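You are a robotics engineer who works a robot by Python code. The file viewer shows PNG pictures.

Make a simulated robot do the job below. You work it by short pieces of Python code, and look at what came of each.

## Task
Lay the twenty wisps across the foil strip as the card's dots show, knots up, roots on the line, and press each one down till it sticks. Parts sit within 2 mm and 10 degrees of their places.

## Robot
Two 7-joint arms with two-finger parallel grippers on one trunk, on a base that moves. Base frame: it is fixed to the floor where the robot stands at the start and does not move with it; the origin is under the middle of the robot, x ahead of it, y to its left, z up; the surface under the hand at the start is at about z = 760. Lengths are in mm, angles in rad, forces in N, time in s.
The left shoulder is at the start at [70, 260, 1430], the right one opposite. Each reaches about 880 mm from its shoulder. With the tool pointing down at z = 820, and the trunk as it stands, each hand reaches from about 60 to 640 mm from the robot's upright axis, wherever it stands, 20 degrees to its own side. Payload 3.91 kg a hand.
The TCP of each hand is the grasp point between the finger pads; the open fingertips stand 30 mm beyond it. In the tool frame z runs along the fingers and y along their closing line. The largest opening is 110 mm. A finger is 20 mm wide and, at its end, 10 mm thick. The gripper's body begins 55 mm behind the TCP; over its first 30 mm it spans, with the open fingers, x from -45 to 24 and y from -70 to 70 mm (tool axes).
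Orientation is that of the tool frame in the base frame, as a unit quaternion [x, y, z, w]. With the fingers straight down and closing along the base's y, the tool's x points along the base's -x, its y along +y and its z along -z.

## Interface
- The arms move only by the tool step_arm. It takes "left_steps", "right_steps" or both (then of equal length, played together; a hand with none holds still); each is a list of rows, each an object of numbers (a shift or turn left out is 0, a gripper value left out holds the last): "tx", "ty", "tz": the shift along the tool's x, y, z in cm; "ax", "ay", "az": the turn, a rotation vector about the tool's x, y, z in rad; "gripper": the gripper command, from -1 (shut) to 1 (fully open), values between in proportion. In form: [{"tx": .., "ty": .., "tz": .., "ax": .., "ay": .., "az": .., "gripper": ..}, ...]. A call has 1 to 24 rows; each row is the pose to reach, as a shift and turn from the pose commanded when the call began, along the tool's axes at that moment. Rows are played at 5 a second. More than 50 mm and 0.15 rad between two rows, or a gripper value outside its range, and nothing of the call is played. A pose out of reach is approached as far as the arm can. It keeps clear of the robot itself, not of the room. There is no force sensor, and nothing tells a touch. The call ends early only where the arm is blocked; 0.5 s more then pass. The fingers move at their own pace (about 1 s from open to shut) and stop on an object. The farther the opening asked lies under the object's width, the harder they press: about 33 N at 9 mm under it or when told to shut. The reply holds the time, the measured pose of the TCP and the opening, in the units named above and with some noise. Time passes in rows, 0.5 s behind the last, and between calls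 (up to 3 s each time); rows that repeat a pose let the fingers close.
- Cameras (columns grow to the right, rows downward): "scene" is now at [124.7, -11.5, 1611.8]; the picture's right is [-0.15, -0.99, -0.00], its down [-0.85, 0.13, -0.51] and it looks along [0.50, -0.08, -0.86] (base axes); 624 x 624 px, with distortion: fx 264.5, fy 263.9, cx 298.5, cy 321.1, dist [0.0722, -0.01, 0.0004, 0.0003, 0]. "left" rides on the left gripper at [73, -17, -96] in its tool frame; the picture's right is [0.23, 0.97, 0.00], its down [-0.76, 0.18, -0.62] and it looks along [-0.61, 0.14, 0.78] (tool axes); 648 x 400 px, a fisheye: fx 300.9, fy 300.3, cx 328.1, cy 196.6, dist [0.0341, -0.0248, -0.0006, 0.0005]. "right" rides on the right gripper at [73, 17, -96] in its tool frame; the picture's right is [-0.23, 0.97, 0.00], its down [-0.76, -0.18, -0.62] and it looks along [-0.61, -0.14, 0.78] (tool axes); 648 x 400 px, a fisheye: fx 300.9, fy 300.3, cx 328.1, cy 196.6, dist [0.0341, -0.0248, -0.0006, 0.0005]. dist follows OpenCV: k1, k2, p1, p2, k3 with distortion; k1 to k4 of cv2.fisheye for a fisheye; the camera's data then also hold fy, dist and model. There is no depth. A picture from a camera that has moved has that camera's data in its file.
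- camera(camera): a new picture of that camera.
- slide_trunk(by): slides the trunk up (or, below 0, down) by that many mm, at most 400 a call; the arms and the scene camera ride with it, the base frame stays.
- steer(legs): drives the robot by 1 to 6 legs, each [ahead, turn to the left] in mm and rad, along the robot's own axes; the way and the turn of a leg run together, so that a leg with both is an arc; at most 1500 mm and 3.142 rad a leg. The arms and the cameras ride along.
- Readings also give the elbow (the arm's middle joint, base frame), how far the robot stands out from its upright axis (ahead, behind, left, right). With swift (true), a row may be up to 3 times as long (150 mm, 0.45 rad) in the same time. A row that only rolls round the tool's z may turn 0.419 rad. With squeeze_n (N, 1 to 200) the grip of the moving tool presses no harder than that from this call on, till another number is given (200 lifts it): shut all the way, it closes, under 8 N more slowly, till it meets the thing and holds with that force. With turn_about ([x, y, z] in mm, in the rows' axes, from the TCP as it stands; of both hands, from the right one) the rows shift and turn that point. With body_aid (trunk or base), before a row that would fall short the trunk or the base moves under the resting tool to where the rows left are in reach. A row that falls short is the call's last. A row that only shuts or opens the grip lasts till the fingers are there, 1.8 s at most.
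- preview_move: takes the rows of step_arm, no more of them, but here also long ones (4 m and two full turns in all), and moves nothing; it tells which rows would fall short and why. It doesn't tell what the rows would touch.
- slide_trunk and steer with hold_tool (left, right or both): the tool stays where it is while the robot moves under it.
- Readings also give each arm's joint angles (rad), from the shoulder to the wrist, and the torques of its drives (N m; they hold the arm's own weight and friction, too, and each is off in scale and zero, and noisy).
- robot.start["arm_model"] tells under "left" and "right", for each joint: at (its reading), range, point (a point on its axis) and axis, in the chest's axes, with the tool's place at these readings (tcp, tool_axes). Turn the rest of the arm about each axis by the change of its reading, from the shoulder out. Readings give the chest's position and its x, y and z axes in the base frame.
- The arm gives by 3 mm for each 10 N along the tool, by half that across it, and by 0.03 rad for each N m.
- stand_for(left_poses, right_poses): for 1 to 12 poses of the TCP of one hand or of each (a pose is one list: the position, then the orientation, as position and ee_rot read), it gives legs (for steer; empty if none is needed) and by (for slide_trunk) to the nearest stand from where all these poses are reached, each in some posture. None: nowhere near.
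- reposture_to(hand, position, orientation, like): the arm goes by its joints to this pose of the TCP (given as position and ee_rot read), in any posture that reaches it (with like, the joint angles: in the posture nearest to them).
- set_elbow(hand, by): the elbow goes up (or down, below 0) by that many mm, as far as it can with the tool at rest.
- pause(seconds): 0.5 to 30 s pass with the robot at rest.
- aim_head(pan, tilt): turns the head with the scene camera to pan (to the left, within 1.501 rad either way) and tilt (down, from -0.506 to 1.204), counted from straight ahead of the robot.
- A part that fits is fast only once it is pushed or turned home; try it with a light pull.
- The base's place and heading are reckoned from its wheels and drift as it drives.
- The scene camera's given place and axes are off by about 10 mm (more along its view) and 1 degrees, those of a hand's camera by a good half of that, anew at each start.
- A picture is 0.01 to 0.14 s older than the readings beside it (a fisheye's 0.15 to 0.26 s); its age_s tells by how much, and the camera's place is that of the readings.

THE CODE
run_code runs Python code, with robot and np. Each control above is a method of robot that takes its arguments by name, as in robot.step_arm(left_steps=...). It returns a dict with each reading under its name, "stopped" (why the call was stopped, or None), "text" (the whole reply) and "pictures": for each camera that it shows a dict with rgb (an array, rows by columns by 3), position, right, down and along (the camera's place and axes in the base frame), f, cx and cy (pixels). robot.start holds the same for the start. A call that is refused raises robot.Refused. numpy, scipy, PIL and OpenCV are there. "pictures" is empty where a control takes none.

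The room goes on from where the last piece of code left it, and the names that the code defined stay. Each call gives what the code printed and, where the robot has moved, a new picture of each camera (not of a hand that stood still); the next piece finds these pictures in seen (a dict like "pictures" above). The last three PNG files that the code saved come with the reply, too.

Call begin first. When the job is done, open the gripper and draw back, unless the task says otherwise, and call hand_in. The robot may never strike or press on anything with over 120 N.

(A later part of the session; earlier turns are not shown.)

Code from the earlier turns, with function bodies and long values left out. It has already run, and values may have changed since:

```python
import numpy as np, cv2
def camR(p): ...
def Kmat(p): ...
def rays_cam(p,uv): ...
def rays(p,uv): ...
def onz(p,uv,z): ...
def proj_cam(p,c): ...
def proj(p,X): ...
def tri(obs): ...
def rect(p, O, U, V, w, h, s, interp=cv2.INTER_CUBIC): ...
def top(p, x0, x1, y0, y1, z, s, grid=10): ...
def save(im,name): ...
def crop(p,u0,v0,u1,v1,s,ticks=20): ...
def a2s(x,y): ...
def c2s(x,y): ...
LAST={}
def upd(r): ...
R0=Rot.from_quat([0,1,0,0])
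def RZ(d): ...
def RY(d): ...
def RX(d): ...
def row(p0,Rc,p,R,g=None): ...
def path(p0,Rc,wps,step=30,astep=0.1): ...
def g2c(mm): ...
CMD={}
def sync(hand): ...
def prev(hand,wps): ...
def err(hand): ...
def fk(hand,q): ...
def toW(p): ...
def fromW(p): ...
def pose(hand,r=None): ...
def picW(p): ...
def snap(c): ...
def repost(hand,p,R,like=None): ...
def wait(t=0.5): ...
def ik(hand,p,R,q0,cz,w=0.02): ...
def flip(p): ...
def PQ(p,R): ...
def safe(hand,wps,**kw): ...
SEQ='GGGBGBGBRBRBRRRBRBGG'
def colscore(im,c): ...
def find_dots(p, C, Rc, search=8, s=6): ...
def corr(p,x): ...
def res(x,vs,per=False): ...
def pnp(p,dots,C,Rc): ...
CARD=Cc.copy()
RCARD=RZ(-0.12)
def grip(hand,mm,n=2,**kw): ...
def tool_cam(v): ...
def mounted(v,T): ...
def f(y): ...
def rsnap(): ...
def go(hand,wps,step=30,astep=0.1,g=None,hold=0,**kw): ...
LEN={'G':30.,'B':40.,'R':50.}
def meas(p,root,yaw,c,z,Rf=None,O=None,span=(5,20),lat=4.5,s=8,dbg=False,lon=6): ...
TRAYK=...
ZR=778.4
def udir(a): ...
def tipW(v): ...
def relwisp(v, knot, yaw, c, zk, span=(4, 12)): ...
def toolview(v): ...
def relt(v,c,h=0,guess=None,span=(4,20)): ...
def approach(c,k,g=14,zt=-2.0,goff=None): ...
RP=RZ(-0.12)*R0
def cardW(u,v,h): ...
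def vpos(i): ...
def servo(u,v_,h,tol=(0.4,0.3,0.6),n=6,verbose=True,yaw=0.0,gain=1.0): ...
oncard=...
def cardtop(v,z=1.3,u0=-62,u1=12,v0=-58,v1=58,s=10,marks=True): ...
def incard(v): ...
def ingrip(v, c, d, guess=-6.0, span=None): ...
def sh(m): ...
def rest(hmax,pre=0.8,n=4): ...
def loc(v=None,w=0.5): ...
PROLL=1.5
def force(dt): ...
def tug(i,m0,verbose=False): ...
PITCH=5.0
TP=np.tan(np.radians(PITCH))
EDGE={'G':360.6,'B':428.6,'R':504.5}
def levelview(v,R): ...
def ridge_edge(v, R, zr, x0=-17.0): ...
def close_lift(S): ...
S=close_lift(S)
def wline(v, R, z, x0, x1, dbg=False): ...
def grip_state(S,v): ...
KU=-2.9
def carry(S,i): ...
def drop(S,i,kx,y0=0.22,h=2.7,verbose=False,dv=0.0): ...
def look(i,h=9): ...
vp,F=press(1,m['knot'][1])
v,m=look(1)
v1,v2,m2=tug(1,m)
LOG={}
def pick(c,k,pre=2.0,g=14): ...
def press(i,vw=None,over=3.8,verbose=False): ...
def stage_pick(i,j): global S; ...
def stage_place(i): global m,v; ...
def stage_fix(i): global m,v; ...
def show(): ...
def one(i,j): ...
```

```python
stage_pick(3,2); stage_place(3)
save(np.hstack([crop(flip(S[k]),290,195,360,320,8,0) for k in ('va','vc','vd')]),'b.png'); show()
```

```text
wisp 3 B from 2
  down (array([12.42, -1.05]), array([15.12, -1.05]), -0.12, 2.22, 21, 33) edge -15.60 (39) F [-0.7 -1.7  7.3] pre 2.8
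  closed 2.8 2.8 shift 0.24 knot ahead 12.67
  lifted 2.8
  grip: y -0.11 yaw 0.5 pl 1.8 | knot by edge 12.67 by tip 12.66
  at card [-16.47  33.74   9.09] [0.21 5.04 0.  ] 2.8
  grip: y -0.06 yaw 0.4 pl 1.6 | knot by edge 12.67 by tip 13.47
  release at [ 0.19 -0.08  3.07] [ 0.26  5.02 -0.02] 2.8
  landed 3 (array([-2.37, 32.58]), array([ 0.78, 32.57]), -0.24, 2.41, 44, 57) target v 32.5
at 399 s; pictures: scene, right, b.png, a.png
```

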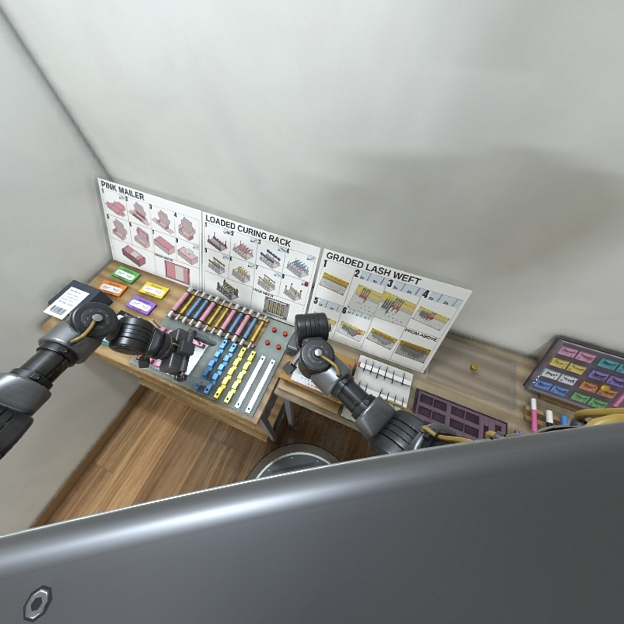

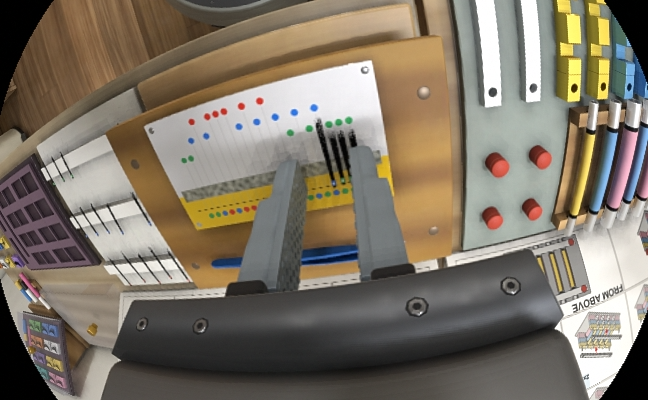

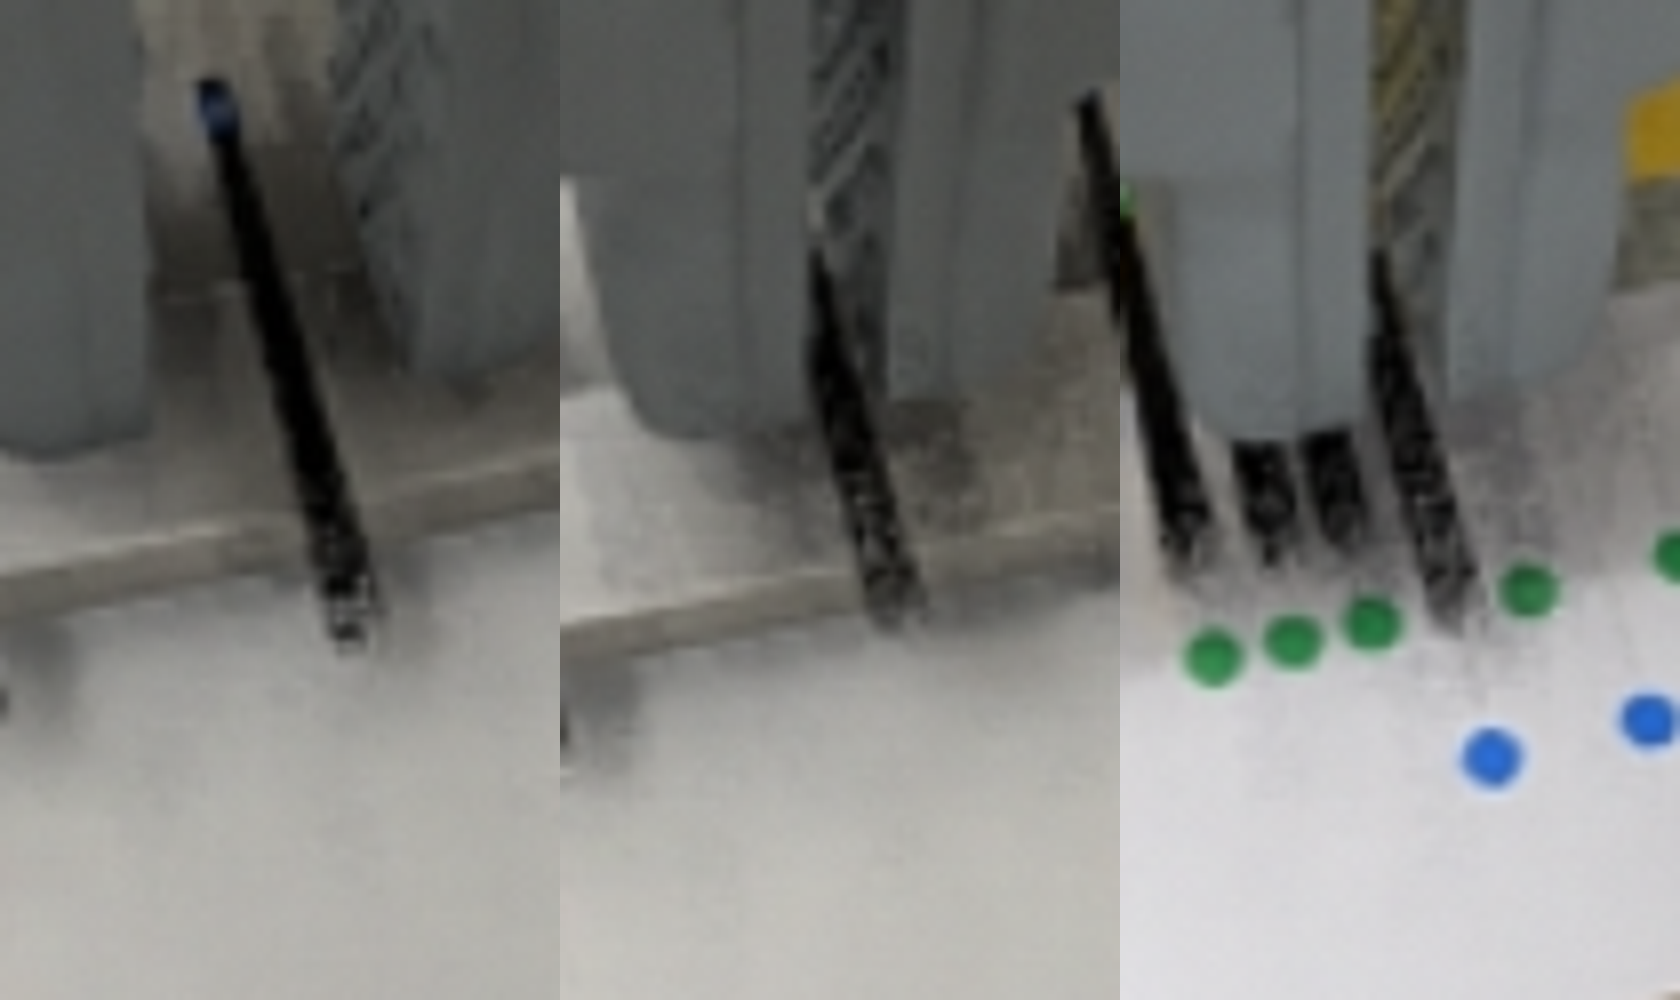

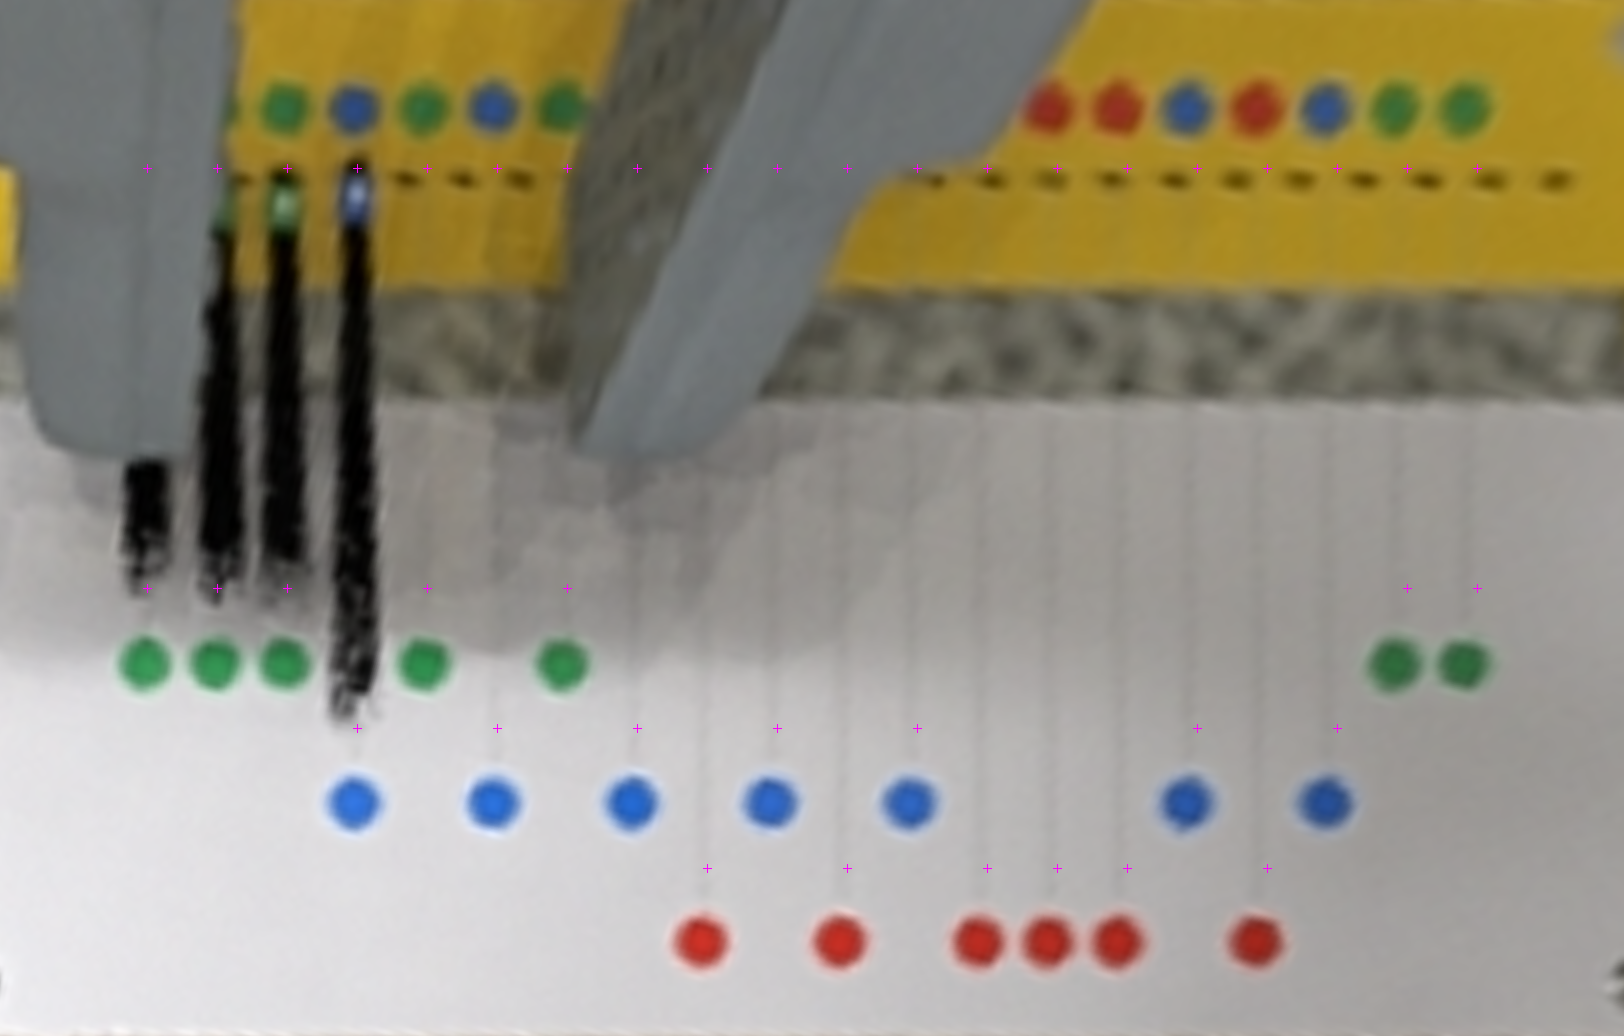

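```python
stage_fix(3); one(4,4); show()
```

```text
press 3 tip [-11.43   0.33   1.48] F [ 0.2 -3.3  8.2]
  pressed (array([-2.48, 32.61]), array([ 0.77, 32.6 ]), -0.09, 2.46, 33, 57)
  tug 3 pen 0.72 h 0.51 Fy -3.8 knot v before/during/after 32.61 33.18 32.67 yaw -0.1 2.8 0.0
wisp 4 G from 4
  down (array([ 6.1, -0.8]), array([ 9.15, -0.85]), -1.08, 2.36, 14, 33) edge -16.67 (29) F [-0.8 -1.7  3.8] pre 2.0
  closed 3.1 3.1 shift -0.62 knot ahead 5.49
  lifted 3.1
  grip: y 0.15 yaw 0.6 pl 2.7 | knot by edge 5.49 by tip 4.85
  at card [-8.32 29.08  9.68] [0.01 4.81 0.1 ] 3.1
  grip: y 0.18 yaw 0.1 pl 2.6 | knot by edge 5.49 by tip 6.52
  release at [ 0.18 -0.2   2.82] [0.03 4.8  0.11] 3.1
  landed 4 (array([-2.98, 27.26]), array([ 0.62, 27.27]), 0.04, 2.43, 23, 37) target v 27.5
  press 4 tip [-11.71   0.81   1.34] F [ 0.5 -1.7  9.8]
  pressed (array([-2.78, 27.21]), array([ 0.57, 27.19]), -0.26, 2.39, 24, 37)
  tug 4 pen 0.80 h 0.55 Fy -2.8 knot v before/during/after 27.21 27.79 27.26 yaw -0.3 2.8 -0.2
at 459 s; pictures: scene, right, a.png
```

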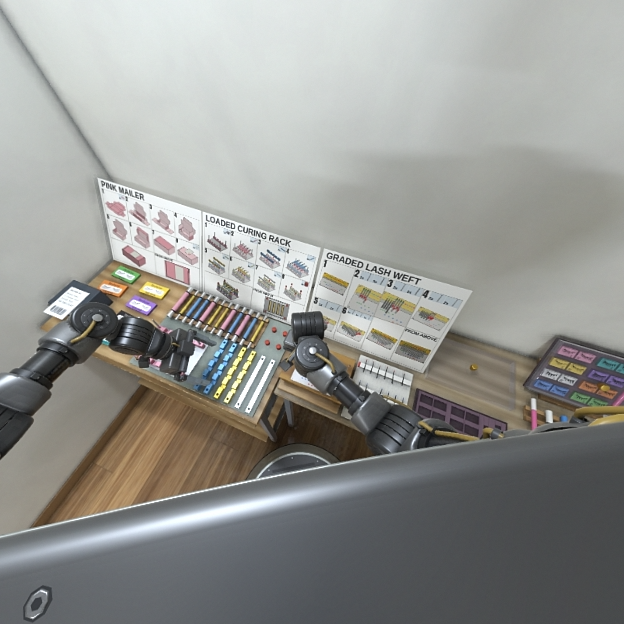

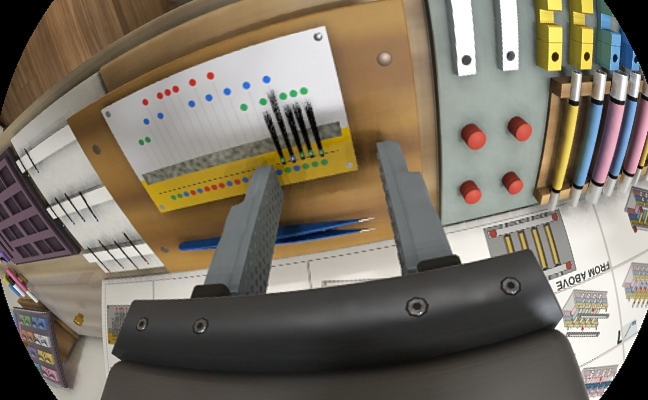

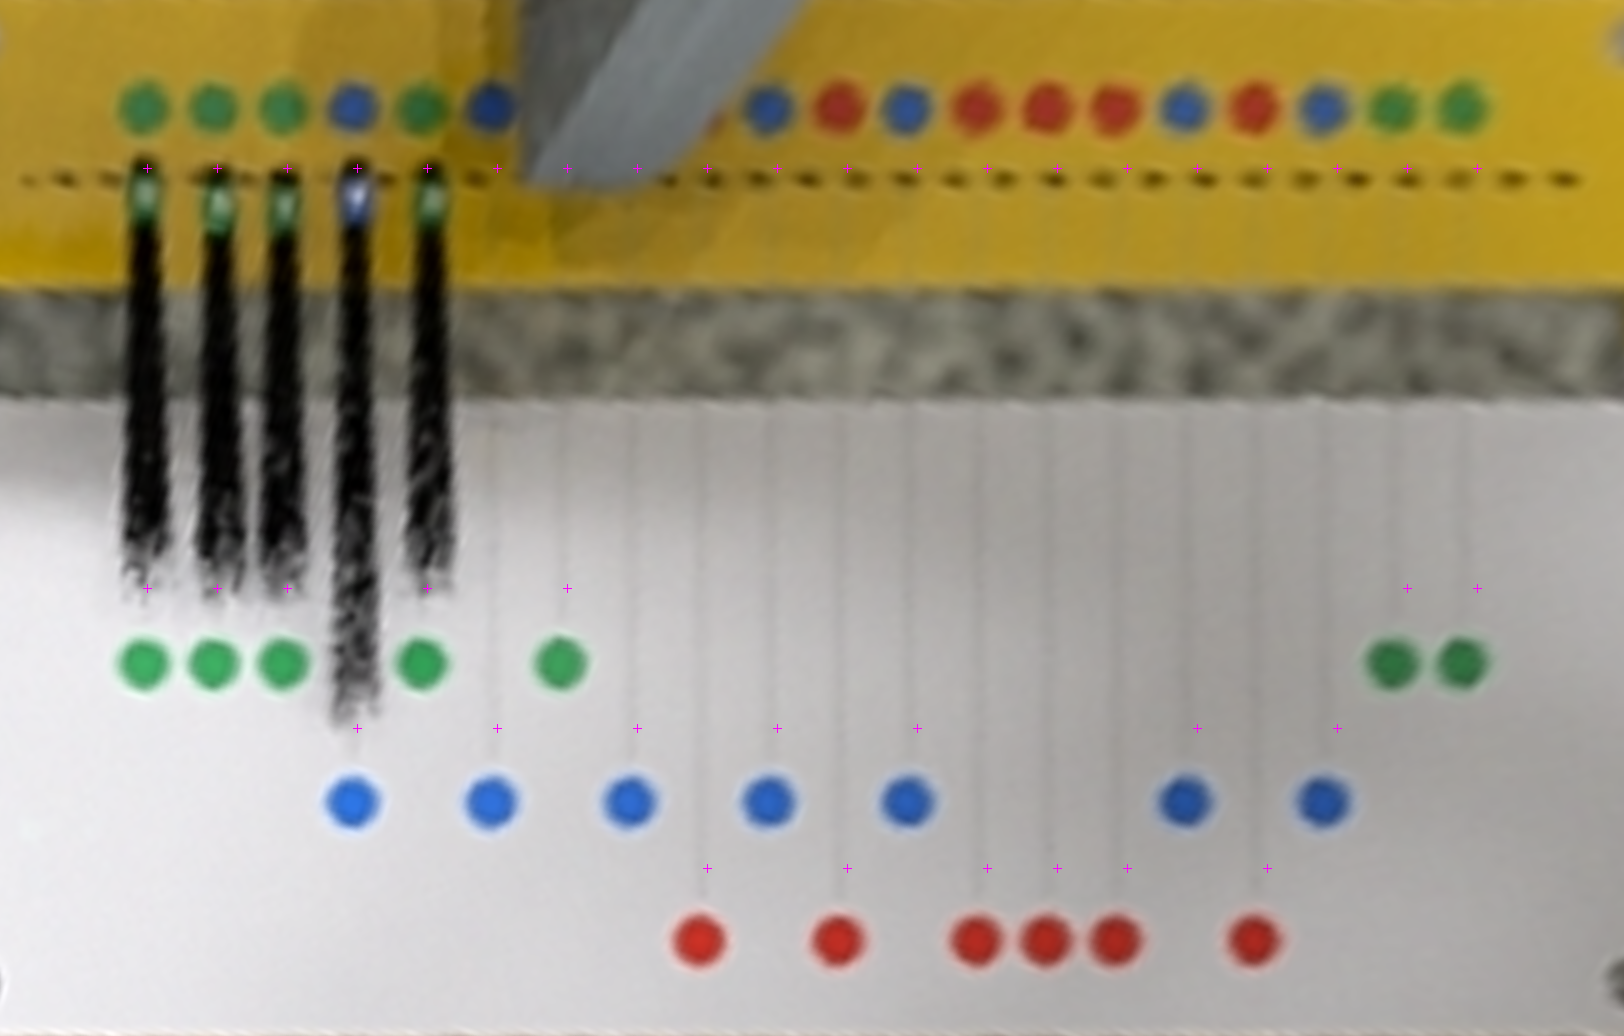

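```python
one(5,1); one(6,5); show()
```

```text
wisp 5 B from 1
  down (array([11.68, -0.31]), array([14.63, -0.32]), -0.16, 2.21, 20, 33) edge -16.10 (42) F [ 1.3 -0.7  4.6] pre 2.8
  closed 3.5 3.5 shift -0.31 knot ahead 11.37
  lifted 2.1
code74:15: RuntimeWarning: invalid value encountered in divide
  xe=x0+7-np.sum(np.clip(cov[(xs<x0+7)&(xs>x0-3.5)]/pl,0,1.2))/s
  grip: y 0.54 yaw 8.1 pl 0.0 | knot by edge 11.37 by tip nan
Traceback (most recent call last):
  File "code80", line 2, in <module>
    one(5,1); one(6,5); show()
    ~~~^^^^^
  File "code77", line 79, in one
    def one(i,j): stage_pick(i,j); stage_place(i); stage_fix(i)
                  ~~~~~~~~~~^^^^^
  File "code77", line 64, in stage_pick
    assert 2.25<LAST['right_opening']<3.5 and abs(b['y']-0.2)<0.6 and abs(b['yaw'])<2.5 and abs(kt-S['kx'])<1.8,'not held properly'
           ^^^^^^^^^^^^^^^^^^^^^^^^^^^^^^^^^^^^^^^^^^^^^^^^^^^^^^^^^^^^^^^^^^^^^^^^^^^^^^^^^^^^^^^^^^^^^^^^^^^^
AssertionError: not held properly
at 471 s; pictures: scene, right
```

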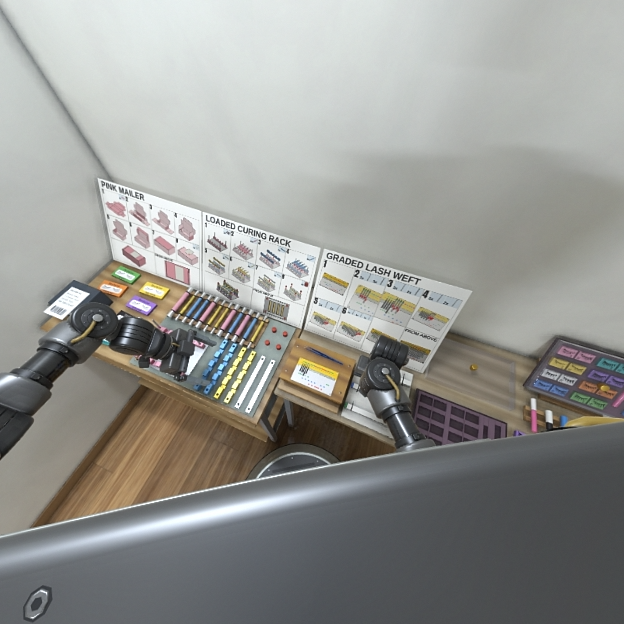

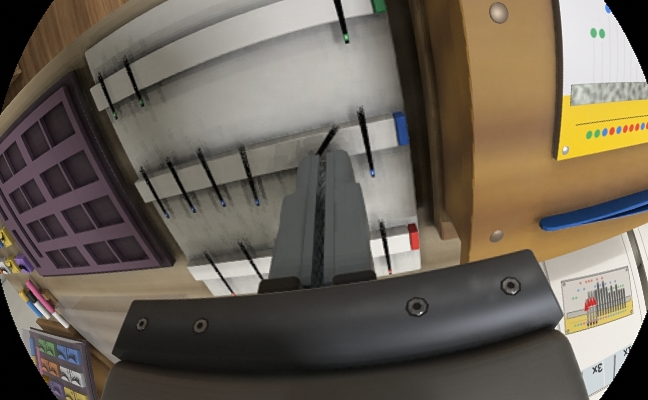

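```python
save(np.hstack([crop(flip(S[k]),280,195,360,320,7.5,0) for k in ('va','vb','vc')]),'b.png')
p,R=CMD['right']; go('right',[(p+[0,-10,15],R)]); grip('right',60,2); wait(); v=rsnap()
save(top(v,395,455,-90,0,779,14,5),'a.png'); print(LAST['right_joint angles'])
```

```text
[-0.115, 0.023, -0.112, 1.696, 0.731, -1.674, -0.047]
at 473 s; pictures: scene, right, b.png, a.png
```

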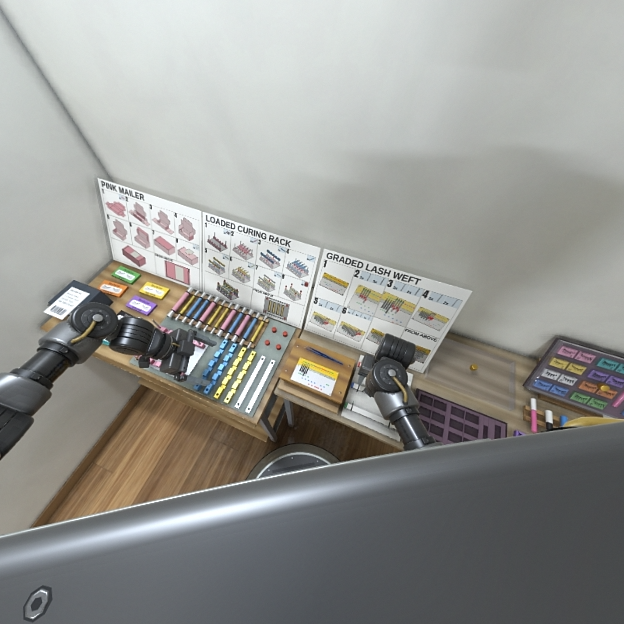

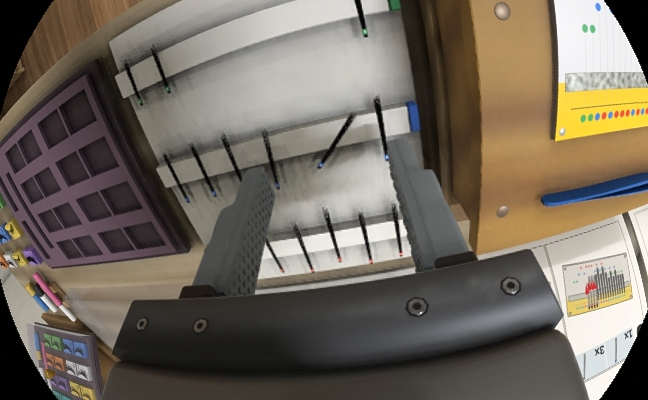

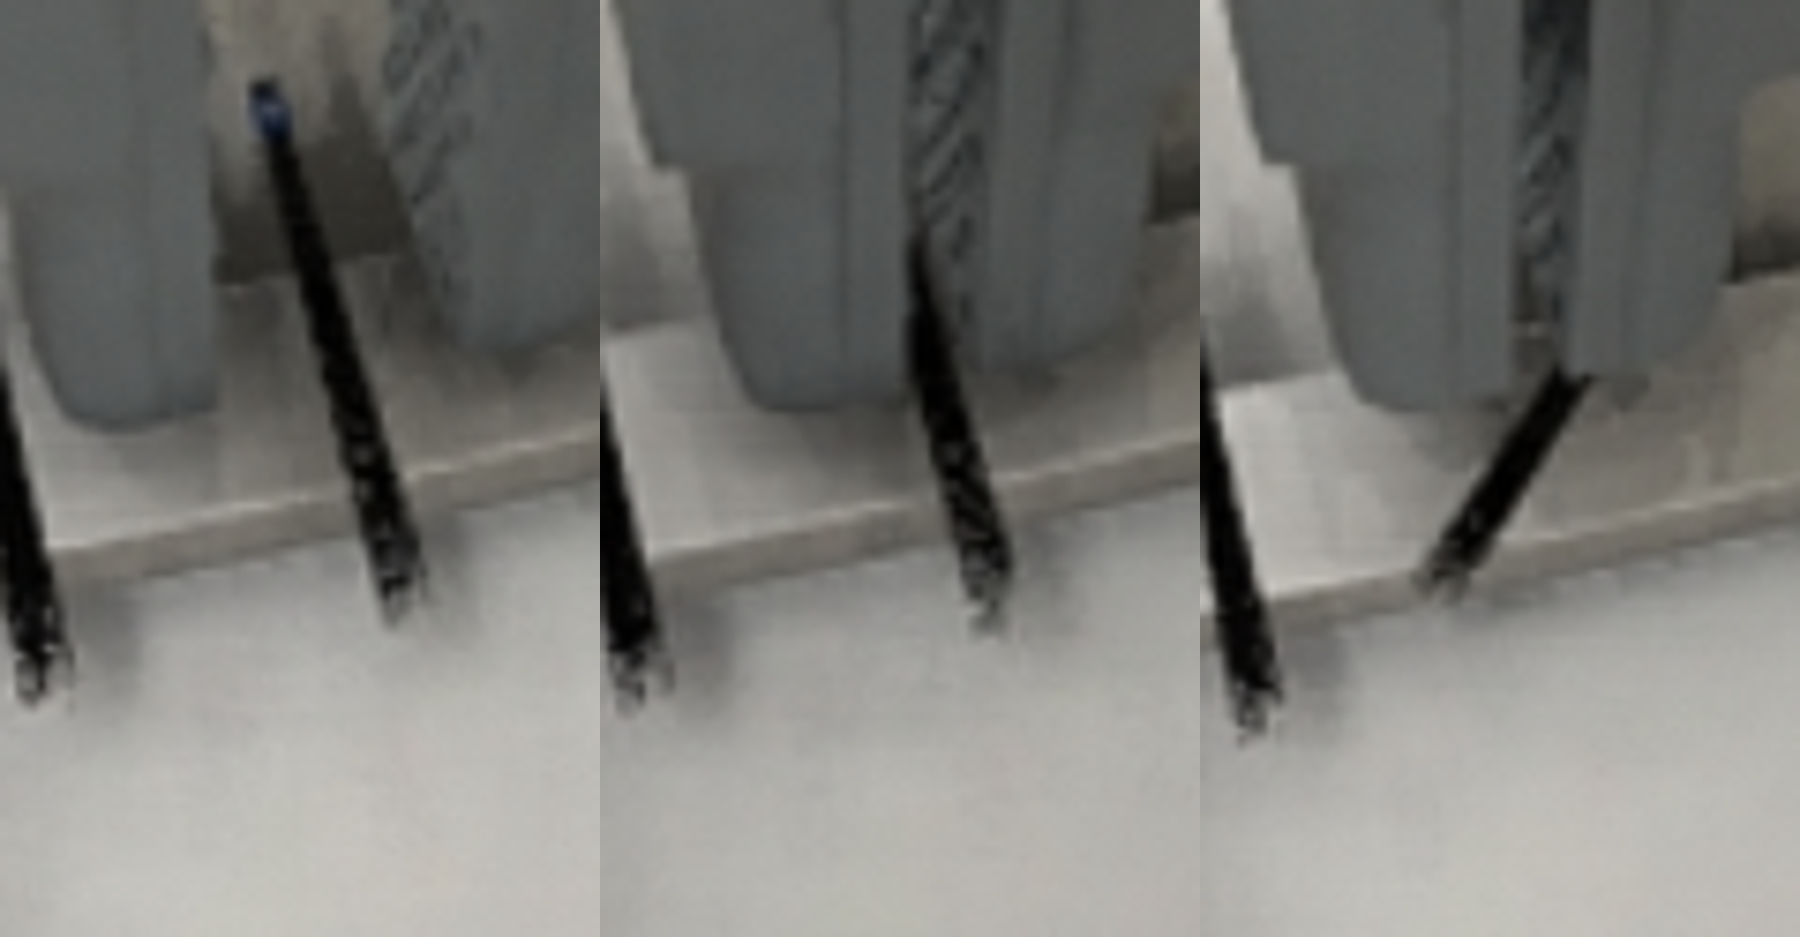

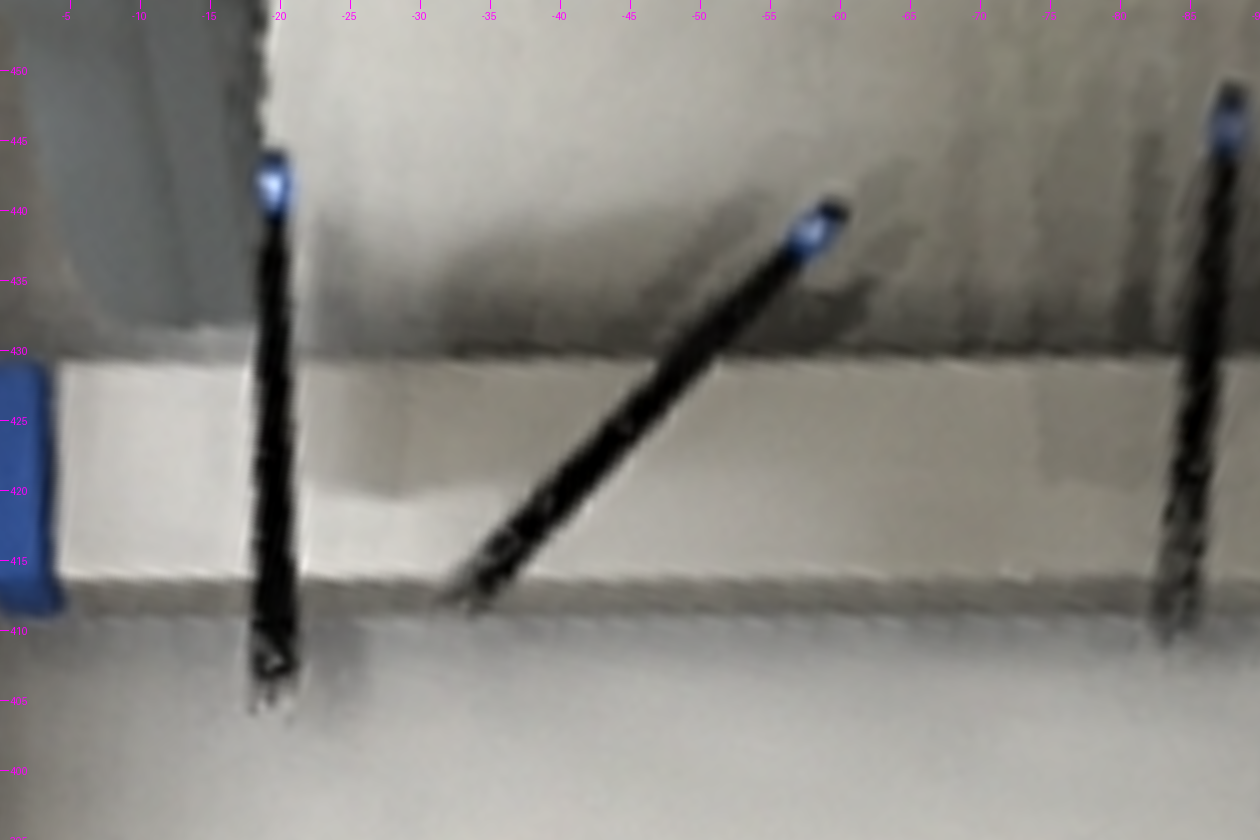

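```python
def shift2d(va,vb,R,zr):
    s=4; ims=[]
    for v in (va,vb):
        q=levelview(v,R); im=rect(q,[-28,-70,zr],[1,0,0],[0,1,0],48,140,s,cv2.INTER_LINEAR).astype(np.float32).mean(2)
        im=np.log(im+15); ims.append(cv2.GaussianBlur(im,(0,0),1.2)-cv2.GaussianBlur(im,(0,0),6))
    mk=np.full((400,648,3),255,np.uint8); cv2.fillPoly(mk,[np.array([[268,100],[378,100],[385,160],[415,300],[648,230],[648,400],[0,400],[0,300],[235,300],[268,160]])],(0,0,0))
    q=dict(levelview(va,R)); q['rgb']=mk
    mask=cv2.erode((rect(q,[-28,-70,zr],[1,0,0],[0,1,0],48,140,s,cv2.INTER_LINEAR)[...,0]>250).astype(np.uint8),np.ones((9,9),np.uint8))
    Wm=np.eye(2,3,dtype=np.float32)
    cc,Wm=cv2.findTransformECC(ims[0],ims[1],Wm,cv2.MOTION_TRANSLATION,(3,60,1e-5),mask,1)
    return Wm[:,2]/s,cc
def pick(c,k,pre=1.6,g=14):
    kx,ky,ka=k; cx=EDGE[c]+1.0
    P=np.array([cx,ky-(kx-cx)*np.tan(np.radians(ka)),0]); goff=(kx-cx)/np.cos(np.radians(ka))
    R=RY(PITCH)*RZ(ka)*R0
    def TCP(h): return np.array([P[0],P[1],ZR+h])-R.apply([0,0,30])
    def mm(v,z): return meas(levelview(v,R),(goff+2.7)*udir(ka),ka,c,z,span=(4,20))
    def latof(m): u=udir(m['yaw']); return u[0]*m['knot'][1]-u[1]*m['knot'][0]
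    p,Rc=CMD['right']
    wps=[]
    if np.linalg.norm(p[:2]-P[:2])>15:
        zs=882 if p[1]>-10 else max(p[2],830)
        wps=[([p[0],p[1],zs],Rc),([TCP(0)[0],min(P[1],-30) if p[1]>-10 else P[1],zs],R)]
    if safe('right',wps+[(TCP(14),R)],g=g) is None: raise RuntimeError('unreachable')
    go('right',[(TCP(4.5),R)],hold=1)
    for it in range(5):
        wait(); v=rsnap(); h=tipW(v)[0][2]-ZR; h=0.5*(h+4.5)
        e,_=ridge_edge(v,R,-h); m=mm(v,1.0-h)
        if m is None: raise RuntimeError('wisp not seen')
        lat=latof(m); dy=m['yaw']-ka; dx=e+17
        if abs(dx)<1.5 and abs(lat)<0.6 and abs(dy)<1.0: break
        assert abs(lat)<3 and abs(dy)<6 and abs(dx)<4,(lat,dy,dx)
        ka=m['yaw']; u=udir(ka); w=udir(ka+90)
        P=P+0.8*(lat*w+((dx-lat*w[0])/u[0] if abs(dx)>1 else 0)*u); R=RY(PITCH)*RZ(ka)*R0
        go('right',[(TCP(4.5),R)],hold=1)
    t0=np.array(LAST['right_joint torques'])
    go('right',[(TCP(-pre),R)],step=3,hold=2)
    for it in range(5):
        wait(); F=force(np.array(LAST['right_joint torques'])-t0)
        if F[2]>2.8: break
        pre+=0.6; go('right',[(TCP(-pre),R)],hold=2)
    va=rsnap(); zr=0.09
    e,n=ridge_edge(va,R,zr); zr=-(e+16)*TP; e,n=ridge_edge(va,R,zr)
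    m=mm(va,zr+0.9)
    print('  down',sh(m),'lat %.2f edge %.2f (%d)'%(latof(m),e,n),'F',F.round(1),'pre %.1f'%pre)
    Rl=RZ(-ka)*R; pit=np.degrees((Rl*R0.inv()).as_rotvec())[1]
    return dict(c=c,R=R,Rl=Rl,pit=pit,ka=ka,zr=zr,e=e,m=m,lat=latof(m),va=va,TCP0=TCP(0),pre=pre,t0=t0,k0=float(m['knot']@udir(ka)[:2]))
def close_lift(S):
    R=S['R']; c=S['c']
    o=grip('right',2.7,2); wait(); S['vb']=rsnap(); log=[(LAST['right_opening'],round(force(np.array(LAST['right_joint torques'])-S['t0'])[2],1))]
    z=-S['pre']; vg=S['vb']
    for k in range(7):
        if log[-1][1]<0.8 and k>0 or z>1.0: break
        z+=0.6; go('right',[(S['TCP0']+[0,0,z],R)],hold=1); wait()
        log.append((LAST['right_opening'],round(force(np.array(LAST['right_joint torques'])-S['t0'])[2],1)))
    d,cc=shift2d(S['va'],vg,R,S['zr']); e2,n=ridge_edge(vg,R,S['zr'])
    if abs(S['ka'])<10: d[0]=e2-S['e']
    S['kx']=S['k0']+d@udir(S['ka'])[:2]
    print('  closed',[(a,float(b)) for a,b in log],'shift',d.round(2),'%.2f'%cc,'knot ahead %.2f'%S['kx'])
    go('right',[(S['TCP0']+[0,0,z+3],R)],step=0.6); go('right',[(S['TCP0']+[0,0,10],R)],step=3,hold=1); wait(); S['vc']=rsnap()
    print('  lifted',LAST['right_opening'])
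    return S
def grip_state(S,v):
    x0=S['kx']+2.9-LEN[S['c']]
    a=wline(S['va'],S['Rl'],S['zr']+0.5,x0,-10.5); b=wline(v,S['Rl'],S['zr']+0.5,x0,-10.5)
    print('  grip: y %.2f yaw %.1f pl %.1f | knot by edge %.2f by tip %.2f'%(b['y'],b['yaw'],b['pl'],S['kx'],S['k0']+b['xe']-a['xe']))
    return b,S['k0']+b['xe']-a['xe']
def carry(S,i):
    p,R=CMD['right']; u=KU-S['kx']; RC=RZ(-0.12)*RX(-0.1)*RY(S['pit']-0.15)*R0
    T=CARD+RCARD.apply([u,vpos(i),0])-RC.apply([0,0,30])
    wps=[([p[0],p[1],832],R),([p[0],min(p[1],-25),882],RC),([T[0],T[1],882],RC),(T+[0,0,9],RC)]
    if safe('right',wps,step=25,hold=1) is None: raise RuntimeError('unreachable')
    tip,ang,v=loc(); S['vd']=v; print('  at card',tip.round(2),ang.round(2),LAST['right_opening'])
    return grip_state(S,v)
def stage_pick(i,j):
    global S
    c=SEQ[i]; g=14 if j>0 else (12 if c=='R' else 10)
    print('wisp',i,c,'from',j)
    S=pick(c,TRAYK[c][j],g=g)
    assert abs(S['lat'])<1.5 and abs(S['e']+17)<2.5,(S['lat'],S['e'])
    if g==14: grip('right',8,2)
    close_lift(S)
    b,kt=grip_state(S,S['vc'])
    assert 2.25<LAST['right_opening']<3.5 and abs(b['y']-0.2)<0.6 and abs(b['yaw'])<2.5 and abs(kt-S['kx'])<1.8,'not held properly'
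m=meas(v,(440,-60),-43,'B',779.3); print(sh(m))
m0=meas(v,(444,-19.6),0,'B',779.3); print(sh(m0))
TRAYK['B'][1]=(m['knot'][0]+440.4-441.4,m['knot'][1]-0.6,m['yaw'])
S=pick('B',TRAYK['B'][1]); save(crop(flip(S['va']),230,170,420,320,7,0),'a.png')
```

```text
(array([437.93, -57.99]), array([440.13, -60.18]), -44.82, 2.23, 46, 31)
(array([441.47, -19.39]), array([444.27, -19.35]), 0.88, 2.09, 63, 31)
  down (array([ 8.51, -8.62]), array([ 10.55, -10.61]), -44.39, 2.12, 15, 33) lat -0.20 edge -15.89 (22) F [-0.4 -1.5  4.1] pre 2.2
at 479 s; pictures: scene, right, a.png
```

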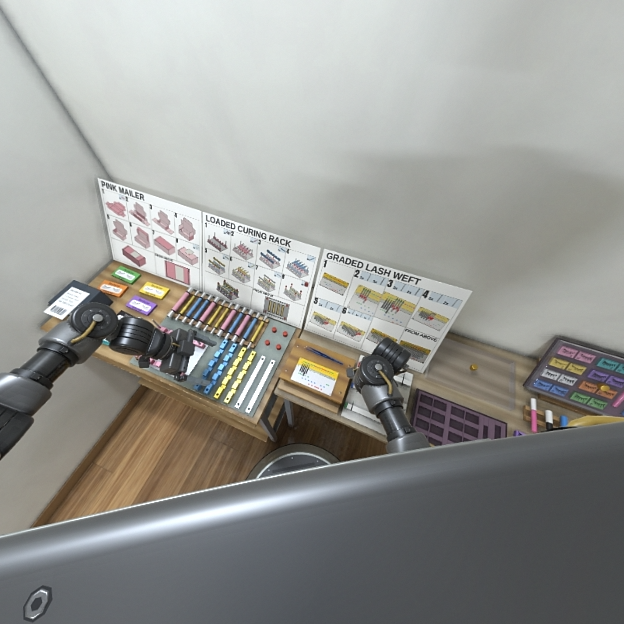

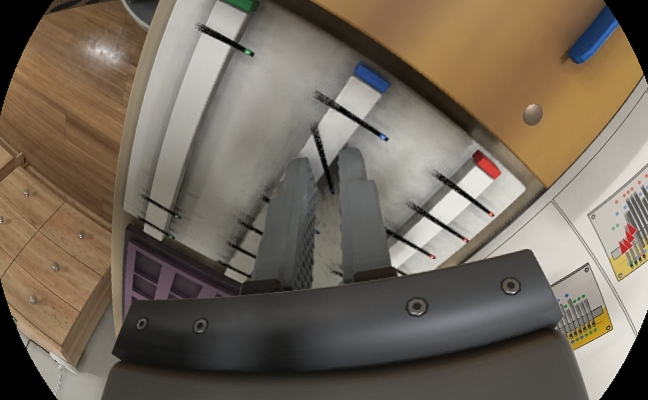

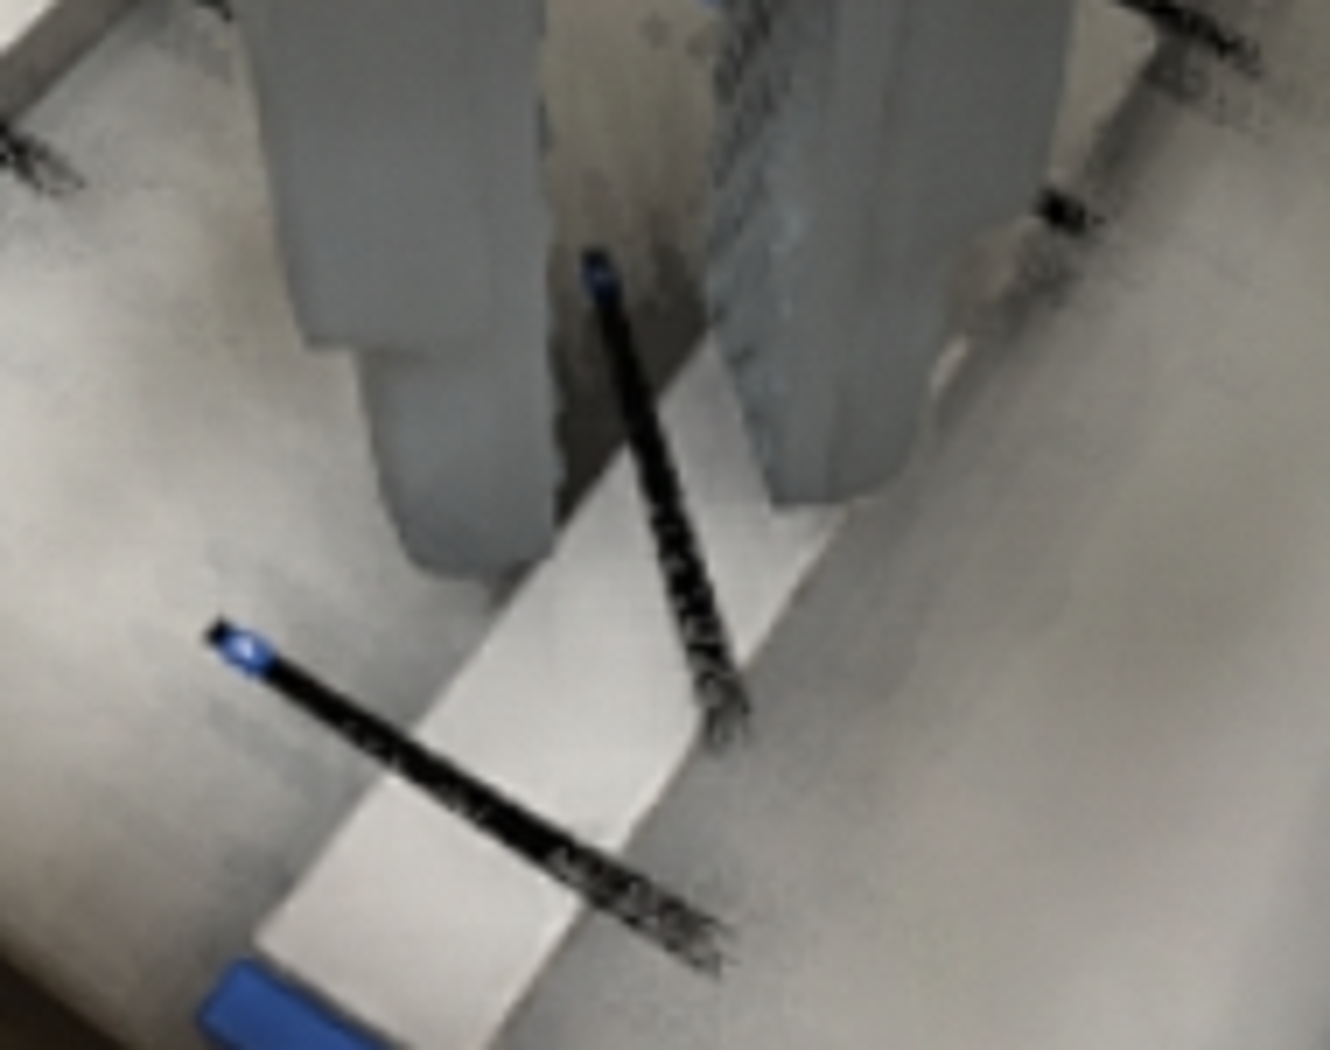

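```python
print(grip('right',8,2)); close_lift(S); b,kt=grip_state(S,S['vc'])
save(np.hstack([crop(flip(S[k]),280,195,360,320,7.5,0) for k in ('va','vb','vc')]),'b.png')
```

```text
6.9
  closed [(3.2, 3.5), (3.2, 3.3), (3.2, 0.2)] shift [0.01 0.53] 0.92 knot ahead 11.75
  lifted 3.2
  grip: y 0.11 yaw 0.3 pl 2.4 | knot by edge 11.75 by tip 12.44
at 487 s; pictures: scene, right, b.png
```

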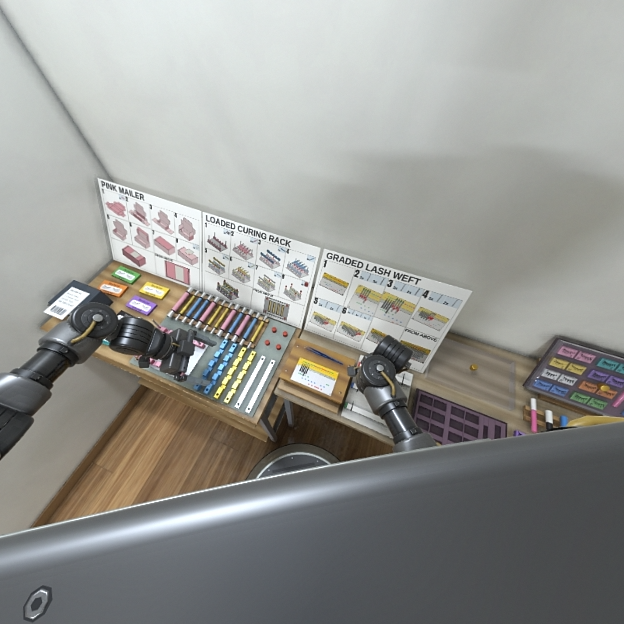

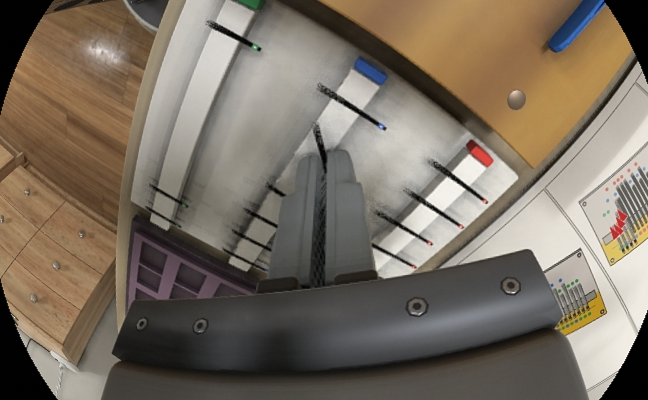

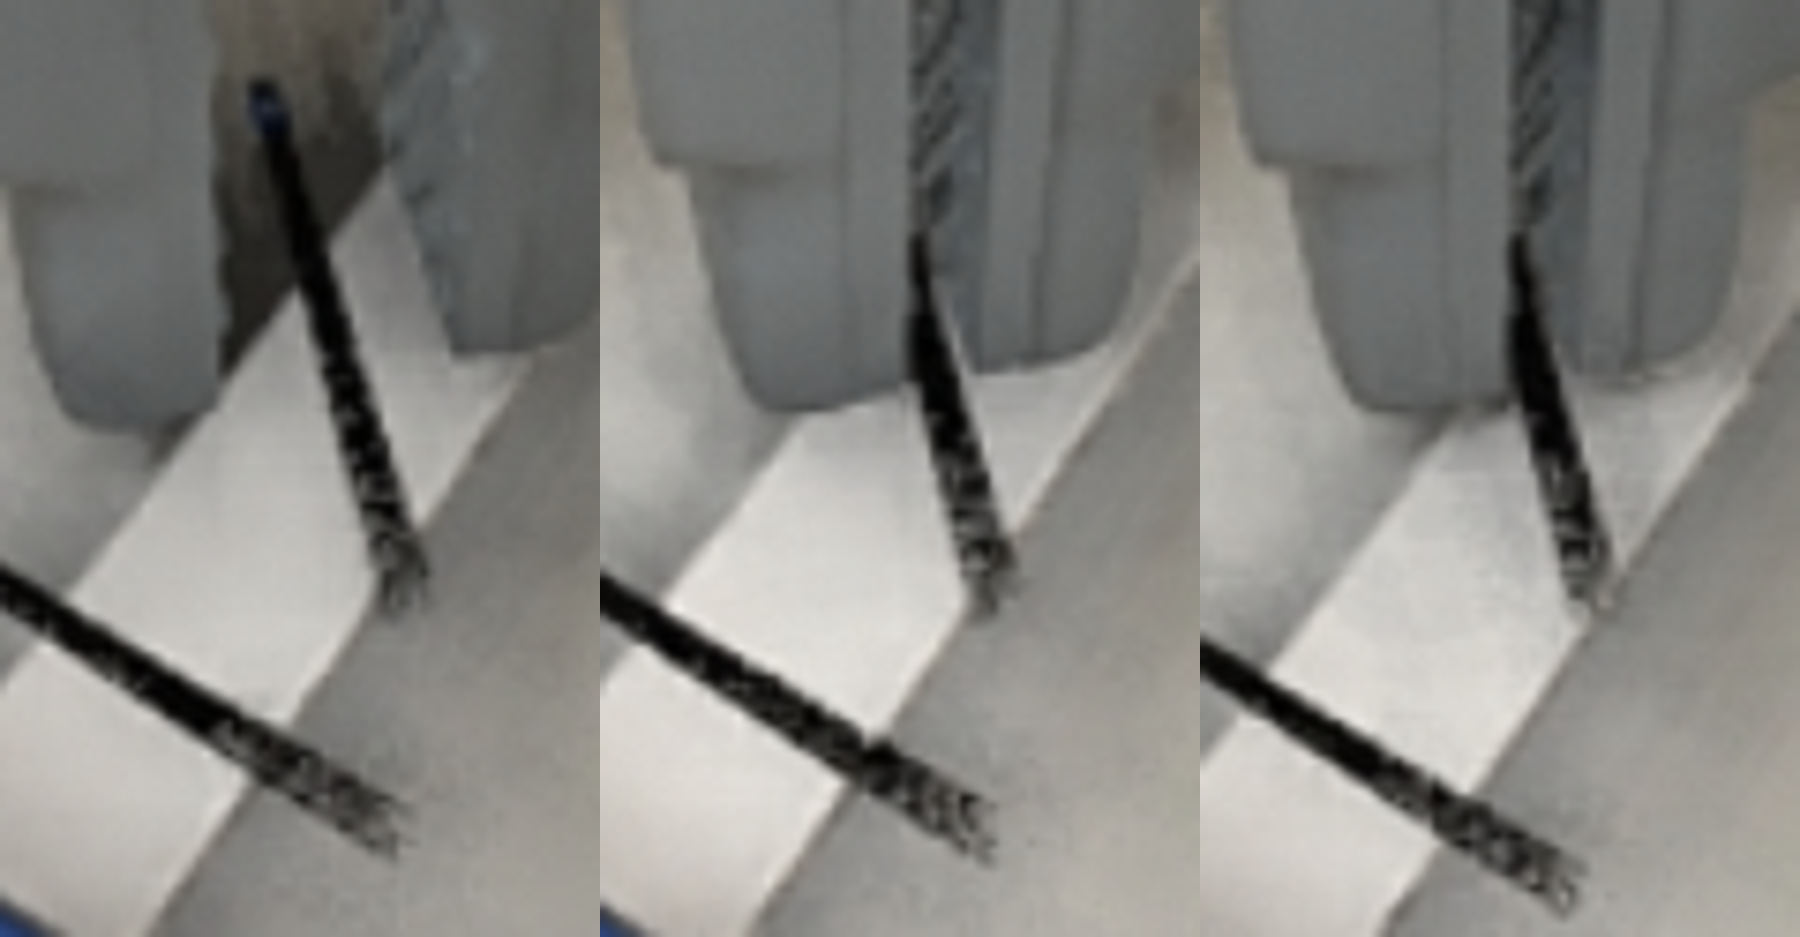

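```python
S['kx']+=0.3
stage_place(5); stage_fix(5); show()
```

```text
at card [-16.02  24.09  10.18] [ 0.09  3.58 -0.21] 3.2
  grip: y 0.08 yaw -0.9 pl 1.7 | knot by edge 12.05 by tip 13.32
  release at [ 0.01 -0.22  2.53] [ 0.07  3.64 -0.22] 3.2
  landed 5 (array([-2.79, 22.12]), array([ 0.51, 22.08]), -0.62, 2.46, 30, 57) target v 22.5
  press 5 tip [-12.3    0.63   1.23] F [-0.7 -1.4 11. ]
  pressed (array([-2.86, 22.2 ]), array([ 0.24, 22.18]), -0.35, 2.46, 29, 57)
  tug 5 pen -0.25 h 0.31 Fy -4.9 knot v before/during/after 22.2 22.18 22.2 yaw -0.4 -0.8 -0.7
at 519 s; pictures: scene, right, a.png
```

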